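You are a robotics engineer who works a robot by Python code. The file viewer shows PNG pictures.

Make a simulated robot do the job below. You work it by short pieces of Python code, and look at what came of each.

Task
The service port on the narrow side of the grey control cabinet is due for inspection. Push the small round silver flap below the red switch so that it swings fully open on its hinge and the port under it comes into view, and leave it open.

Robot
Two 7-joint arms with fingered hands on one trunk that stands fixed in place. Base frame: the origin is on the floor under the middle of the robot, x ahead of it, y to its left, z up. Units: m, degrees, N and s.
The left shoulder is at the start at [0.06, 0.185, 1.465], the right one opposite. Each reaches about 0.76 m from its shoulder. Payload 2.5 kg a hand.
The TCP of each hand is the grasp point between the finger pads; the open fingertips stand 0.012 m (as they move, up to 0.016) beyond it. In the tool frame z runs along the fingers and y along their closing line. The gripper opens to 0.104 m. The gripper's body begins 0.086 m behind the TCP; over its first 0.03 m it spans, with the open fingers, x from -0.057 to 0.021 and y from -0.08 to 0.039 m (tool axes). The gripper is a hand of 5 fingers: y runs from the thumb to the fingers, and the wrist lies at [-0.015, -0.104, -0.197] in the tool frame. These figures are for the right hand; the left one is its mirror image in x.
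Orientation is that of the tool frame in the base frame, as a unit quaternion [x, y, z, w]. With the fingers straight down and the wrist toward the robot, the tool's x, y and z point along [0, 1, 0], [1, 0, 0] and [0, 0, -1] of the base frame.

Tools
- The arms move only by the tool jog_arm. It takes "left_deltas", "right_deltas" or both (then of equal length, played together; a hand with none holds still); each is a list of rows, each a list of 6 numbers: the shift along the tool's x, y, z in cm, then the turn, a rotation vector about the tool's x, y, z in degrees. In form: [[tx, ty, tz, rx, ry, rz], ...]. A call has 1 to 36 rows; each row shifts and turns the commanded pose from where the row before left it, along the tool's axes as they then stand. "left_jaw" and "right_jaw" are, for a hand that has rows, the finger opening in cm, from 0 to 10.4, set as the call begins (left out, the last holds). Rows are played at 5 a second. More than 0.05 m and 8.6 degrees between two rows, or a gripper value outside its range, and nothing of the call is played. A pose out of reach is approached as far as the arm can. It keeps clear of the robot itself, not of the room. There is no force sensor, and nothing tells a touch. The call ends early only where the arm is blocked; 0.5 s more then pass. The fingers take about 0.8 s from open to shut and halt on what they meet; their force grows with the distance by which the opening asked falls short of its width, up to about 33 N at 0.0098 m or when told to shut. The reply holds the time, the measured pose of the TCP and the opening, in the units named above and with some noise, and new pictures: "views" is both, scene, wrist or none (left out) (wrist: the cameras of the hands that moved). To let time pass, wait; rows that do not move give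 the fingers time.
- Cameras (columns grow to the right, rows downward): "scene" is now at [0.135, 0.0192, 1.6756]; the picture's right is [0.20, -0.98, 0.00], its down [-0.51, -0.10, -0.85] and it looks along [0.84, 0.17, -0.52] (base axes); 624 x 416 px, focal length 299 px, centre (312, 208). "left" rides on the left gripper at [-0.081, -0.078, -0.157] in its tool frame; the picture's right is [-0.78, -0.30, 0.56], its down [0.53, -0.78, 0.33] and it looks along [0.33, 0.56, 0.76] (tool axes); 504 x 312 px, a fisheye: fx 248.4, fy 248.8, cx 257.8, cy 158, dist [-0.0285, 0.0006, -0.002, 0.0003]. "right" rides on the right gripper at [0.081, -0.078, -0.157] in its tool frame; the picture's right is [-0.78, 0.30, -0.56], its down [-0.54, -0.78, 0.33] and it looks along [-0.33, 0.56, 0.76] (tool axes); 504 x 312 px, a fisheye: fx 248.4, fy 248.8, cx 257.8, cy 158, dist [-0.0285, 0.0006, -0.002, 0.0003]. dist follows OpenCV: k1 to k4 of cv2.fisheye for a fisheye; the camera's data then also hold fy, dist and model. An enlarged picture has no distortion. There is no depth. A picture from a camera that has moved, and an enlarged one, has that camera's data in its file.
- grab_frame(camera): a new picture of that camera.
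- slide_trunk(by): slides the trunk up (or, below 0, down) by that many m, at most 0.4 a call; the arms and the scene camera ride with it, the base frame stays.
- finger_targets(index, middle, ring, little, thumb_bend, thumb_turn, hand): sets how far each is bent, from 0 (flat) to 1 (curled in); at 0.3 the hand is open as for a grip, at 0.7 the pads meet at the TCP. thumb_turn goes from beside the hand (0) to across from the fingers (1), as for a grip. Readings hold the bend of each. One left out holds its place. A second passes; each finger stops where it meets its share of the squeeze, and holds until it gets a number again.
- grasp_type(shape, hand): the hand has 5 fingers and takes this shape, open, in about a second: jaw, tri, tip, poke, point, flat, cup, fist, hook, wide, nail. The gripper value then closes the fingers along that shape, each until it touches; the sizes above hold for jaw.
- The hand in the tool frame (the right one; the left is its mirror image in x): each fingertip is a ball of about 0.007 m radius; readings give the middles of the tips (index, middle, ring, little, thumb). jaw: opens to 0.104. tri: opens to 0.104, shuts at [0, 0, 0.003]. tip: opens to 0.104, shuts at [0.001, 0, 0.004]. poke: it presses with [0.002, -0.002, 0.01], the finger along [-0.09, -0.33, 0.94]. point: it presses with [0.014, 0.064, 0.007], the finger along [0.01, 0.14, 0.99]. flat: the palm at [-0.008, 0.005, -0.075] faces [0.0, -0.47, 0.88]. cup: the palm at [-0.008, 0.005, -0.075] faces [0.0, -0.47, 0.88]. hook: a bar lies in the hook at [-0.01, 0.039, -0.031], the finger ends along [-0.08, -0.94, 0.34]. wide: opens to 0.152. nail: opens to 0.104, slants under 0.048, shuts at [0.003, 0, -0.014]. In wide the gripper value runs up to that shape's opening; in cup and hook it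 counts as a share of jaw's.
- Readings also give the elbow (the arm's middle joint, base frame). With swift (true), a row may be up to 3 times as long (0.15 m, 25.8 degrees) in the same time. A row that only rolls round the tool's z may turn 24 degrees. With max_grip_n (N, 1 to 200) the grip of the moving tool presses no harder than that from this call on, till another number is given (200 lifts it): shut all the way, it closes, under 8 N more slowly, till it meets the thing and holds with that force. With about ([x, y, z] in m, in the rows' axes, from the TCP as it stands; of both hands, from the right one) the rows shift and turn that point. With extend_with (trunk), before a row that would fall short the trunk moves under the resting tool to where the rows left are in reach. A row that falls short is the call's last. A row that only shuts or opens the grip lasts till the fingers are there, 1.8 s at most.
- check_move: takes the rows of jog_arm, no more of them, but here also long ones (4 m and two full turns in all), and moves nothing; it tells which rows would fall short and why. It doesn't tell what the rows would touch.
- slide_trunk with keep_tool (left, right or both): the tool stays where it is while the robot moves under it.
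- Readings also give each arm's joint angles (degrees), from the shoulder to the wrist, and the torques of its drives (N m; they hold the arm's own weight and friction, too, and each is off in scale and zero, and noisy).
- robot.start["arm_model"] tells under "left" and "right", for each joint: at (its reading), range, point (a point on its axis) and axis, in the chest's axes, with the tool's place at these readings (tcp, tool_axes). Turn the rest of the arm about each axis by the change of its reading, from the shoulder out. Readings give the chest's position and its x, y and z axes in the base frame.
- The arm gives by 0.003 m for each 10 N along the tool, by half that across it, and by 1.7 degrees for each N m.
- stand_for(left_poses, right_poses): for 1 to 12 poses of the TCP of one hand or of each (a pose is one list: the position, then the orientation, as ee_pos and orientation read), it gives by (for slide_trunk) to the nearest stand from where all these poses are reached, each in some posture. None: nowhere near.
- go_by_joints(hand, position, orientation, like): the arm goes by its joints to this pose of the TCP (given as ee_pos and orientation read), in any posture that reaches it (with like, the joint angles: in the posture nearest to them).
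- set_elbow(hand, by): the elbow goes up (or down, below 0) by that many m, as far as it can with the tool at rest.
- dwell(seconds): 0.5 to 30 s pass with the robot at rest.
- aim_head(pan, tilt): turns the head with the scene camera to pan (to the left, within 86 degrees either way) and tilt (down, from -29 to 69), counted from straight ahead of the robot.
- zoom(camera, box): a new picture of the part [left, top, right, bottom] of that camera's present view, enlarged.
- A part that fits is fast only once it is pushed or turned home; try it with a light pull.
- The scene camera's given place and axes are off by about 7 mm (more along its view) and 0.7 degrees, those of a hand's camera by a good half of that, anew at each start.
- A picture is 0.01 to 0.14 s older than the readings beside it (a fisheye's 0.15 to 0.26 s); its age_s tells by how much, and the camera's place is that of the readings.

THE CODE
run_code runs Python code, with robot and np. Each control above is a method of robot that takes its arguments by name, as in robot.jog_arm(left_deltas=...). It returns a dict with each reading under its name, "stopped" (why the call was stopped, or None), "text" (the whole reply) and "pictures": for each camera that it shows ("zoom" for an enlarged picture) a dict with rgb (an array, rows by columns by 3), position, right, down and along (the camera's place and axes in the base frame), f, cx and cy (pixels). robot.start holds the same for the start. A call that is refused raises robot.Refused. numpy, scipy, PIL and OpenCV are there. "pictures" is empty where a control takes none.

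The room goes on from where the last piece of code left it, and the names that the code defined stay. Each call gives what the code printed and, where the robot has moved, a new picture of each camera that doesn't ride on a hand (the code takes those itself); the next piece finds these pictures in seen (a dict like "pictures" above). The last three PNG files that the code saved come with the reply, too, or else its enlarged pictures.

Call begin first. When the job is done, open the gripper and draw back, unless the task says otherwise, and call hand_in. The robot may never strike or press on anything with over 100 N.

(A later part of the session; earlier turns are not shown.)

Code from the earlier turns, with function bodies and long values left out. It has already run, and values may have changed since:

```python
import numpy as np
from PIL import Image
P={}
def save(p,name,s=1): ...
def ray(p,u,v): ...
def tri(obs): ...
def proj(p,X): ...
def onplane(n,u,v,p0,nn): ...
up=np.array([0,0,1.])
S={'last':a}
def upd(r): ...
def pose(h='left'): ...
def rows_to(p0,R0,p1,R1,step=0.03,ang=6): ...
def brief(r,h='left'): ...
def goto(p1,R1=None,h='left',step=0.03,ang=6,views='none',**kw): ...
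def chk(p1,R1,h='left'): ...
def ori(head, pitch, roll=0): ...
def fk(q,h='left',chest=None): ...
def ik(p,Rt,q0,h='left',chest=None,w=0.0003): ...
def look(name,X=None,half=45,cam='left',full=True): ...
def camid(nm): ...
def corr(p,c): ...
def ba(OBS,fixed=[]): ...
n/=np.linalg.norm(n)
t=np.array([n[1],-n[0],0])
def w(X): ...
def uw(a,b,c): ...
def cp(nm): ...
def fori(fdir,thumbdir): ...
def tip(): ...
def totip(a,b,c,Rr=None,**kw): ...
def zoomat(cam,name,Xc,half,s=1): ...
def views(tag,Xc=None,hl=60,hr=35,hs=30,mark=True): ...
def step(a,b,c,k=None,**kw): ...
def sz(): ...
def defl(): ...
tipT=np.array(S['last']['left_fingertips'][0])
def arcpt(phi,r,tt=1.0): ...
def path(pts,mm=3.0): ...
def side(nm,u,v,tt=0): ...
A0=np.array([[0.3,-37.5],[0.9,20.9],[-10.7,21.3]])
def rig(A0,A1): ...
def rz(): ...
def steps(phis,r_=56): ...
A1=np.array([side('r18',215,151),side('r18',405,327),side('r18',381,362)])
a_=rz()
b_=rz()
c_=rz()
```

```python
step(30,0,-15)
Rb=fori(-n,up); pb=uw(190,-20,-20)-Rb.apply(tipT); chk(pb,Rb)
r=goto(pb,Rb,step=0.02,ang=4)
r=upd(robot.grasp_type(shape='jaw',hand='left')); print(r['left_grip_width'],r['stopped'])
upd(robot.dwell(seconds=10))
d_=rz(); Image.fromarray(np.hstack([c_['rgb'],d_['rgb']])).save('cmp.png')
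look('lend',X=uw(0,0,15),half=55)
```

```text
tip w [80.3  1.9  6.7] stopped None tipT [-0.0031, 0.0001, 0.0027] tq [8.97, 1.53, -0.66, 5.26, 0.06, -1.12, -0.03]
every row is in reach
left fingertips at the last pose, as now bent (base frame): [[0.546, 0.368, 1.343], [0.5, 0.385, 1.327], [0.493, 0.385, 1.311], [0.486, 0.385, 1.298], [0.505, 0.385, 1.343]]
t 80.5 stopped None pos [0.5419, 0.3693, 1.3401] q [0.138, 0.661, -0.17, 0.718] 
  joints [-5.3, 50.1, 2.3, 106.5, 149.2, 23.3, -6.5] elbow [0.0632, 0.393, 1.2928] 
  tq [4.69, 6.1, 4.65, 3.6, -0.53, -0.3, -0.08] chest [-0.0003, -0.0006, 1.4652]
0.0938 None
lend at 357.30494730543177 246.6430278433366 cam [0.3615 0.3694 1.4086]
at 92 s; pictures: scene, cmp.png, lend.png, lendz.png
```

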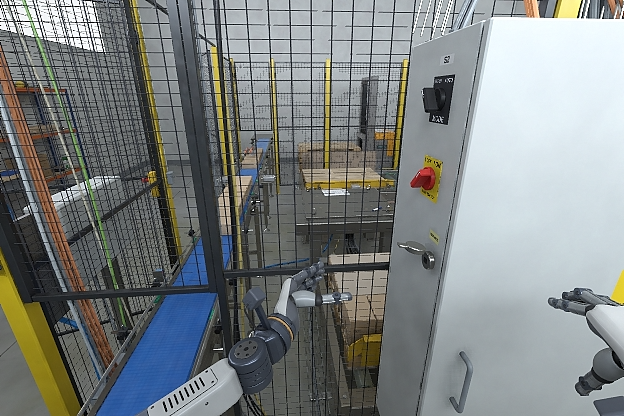

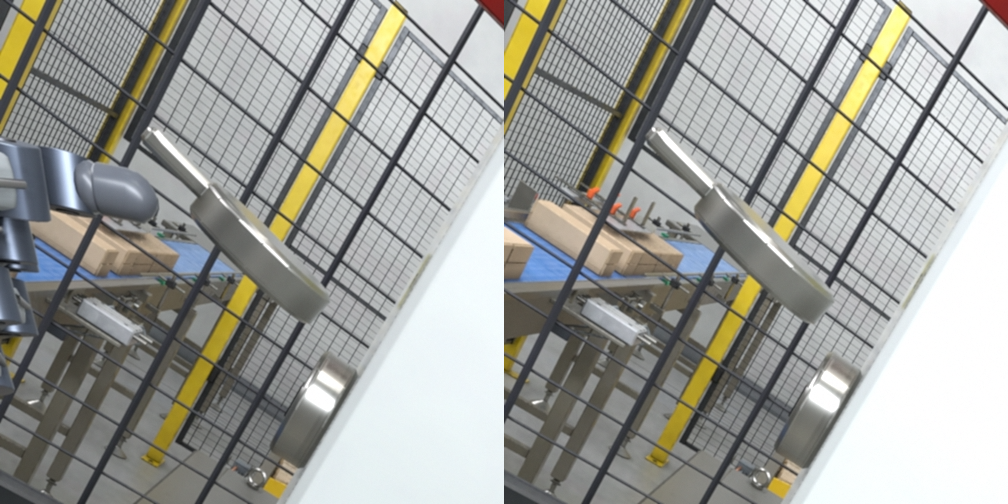

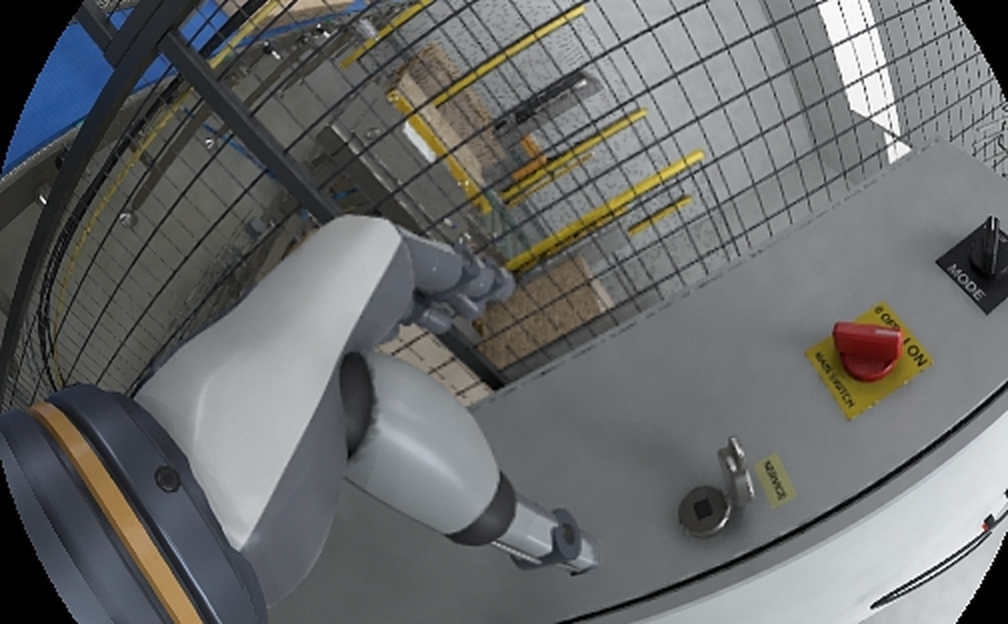

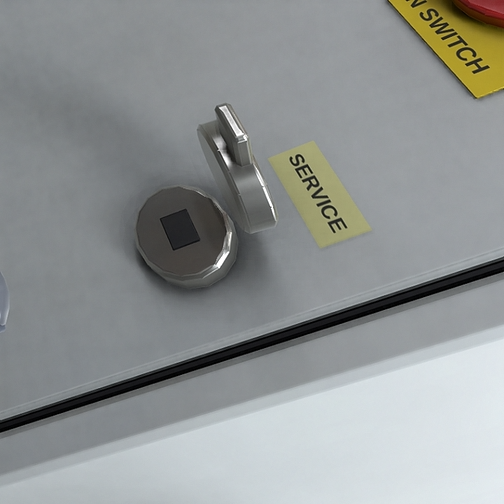

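```python
pr,Rr=pose('right'); pt=pr-0.10*t+np.array([-0.03,0,0.03]); chk(pt,Rr,'right')
goto(pt,Rr,'right',step=0.02)
r=upd(robot.dwell(seconds=2)); print(r['left_grip_width'],r['right_grip_width'])
save(robot.zoom(camera='scene',box=[330,65,510,290])['pictures']['zoom'],'final')
```

```text
every row is in reach
right fingertips at the last pose, as now bent (base frame): [[0.568, -0.049, 1.412], [0.578, -0.063, 1.412], [0.585, -0.078, 1.415], [0.581, -0.098, 1.429], [0.494, -0.102, 1.338]]
t 96.0 stopped None pos [0.5301, -0.0788, 1.3777] q [0.457, 0.821, 0.301, 0.166] 
  joints [83.8, 60.9, -83.7, 119.2, -151.3, 30.1, -118.2] elbow [0.2058, -0.4102, 1.4519] 
  tq [9.94, -1.16, 4.77, -0.13, -0.42, -0.56, -0.12] chest [-0.0004, -0.0006, 1.4652]
0.0973 0.1037
at 98 s; pictures: scene, final.png
```

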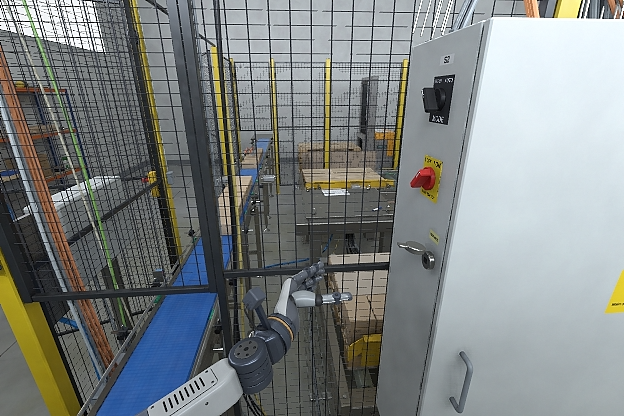

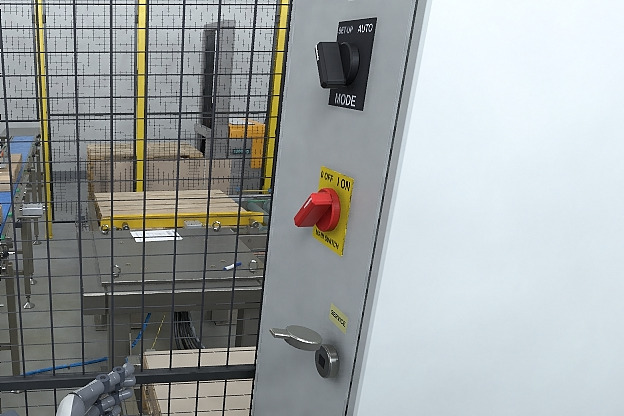

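Request:
hand_in()

```text
Handed in.
```

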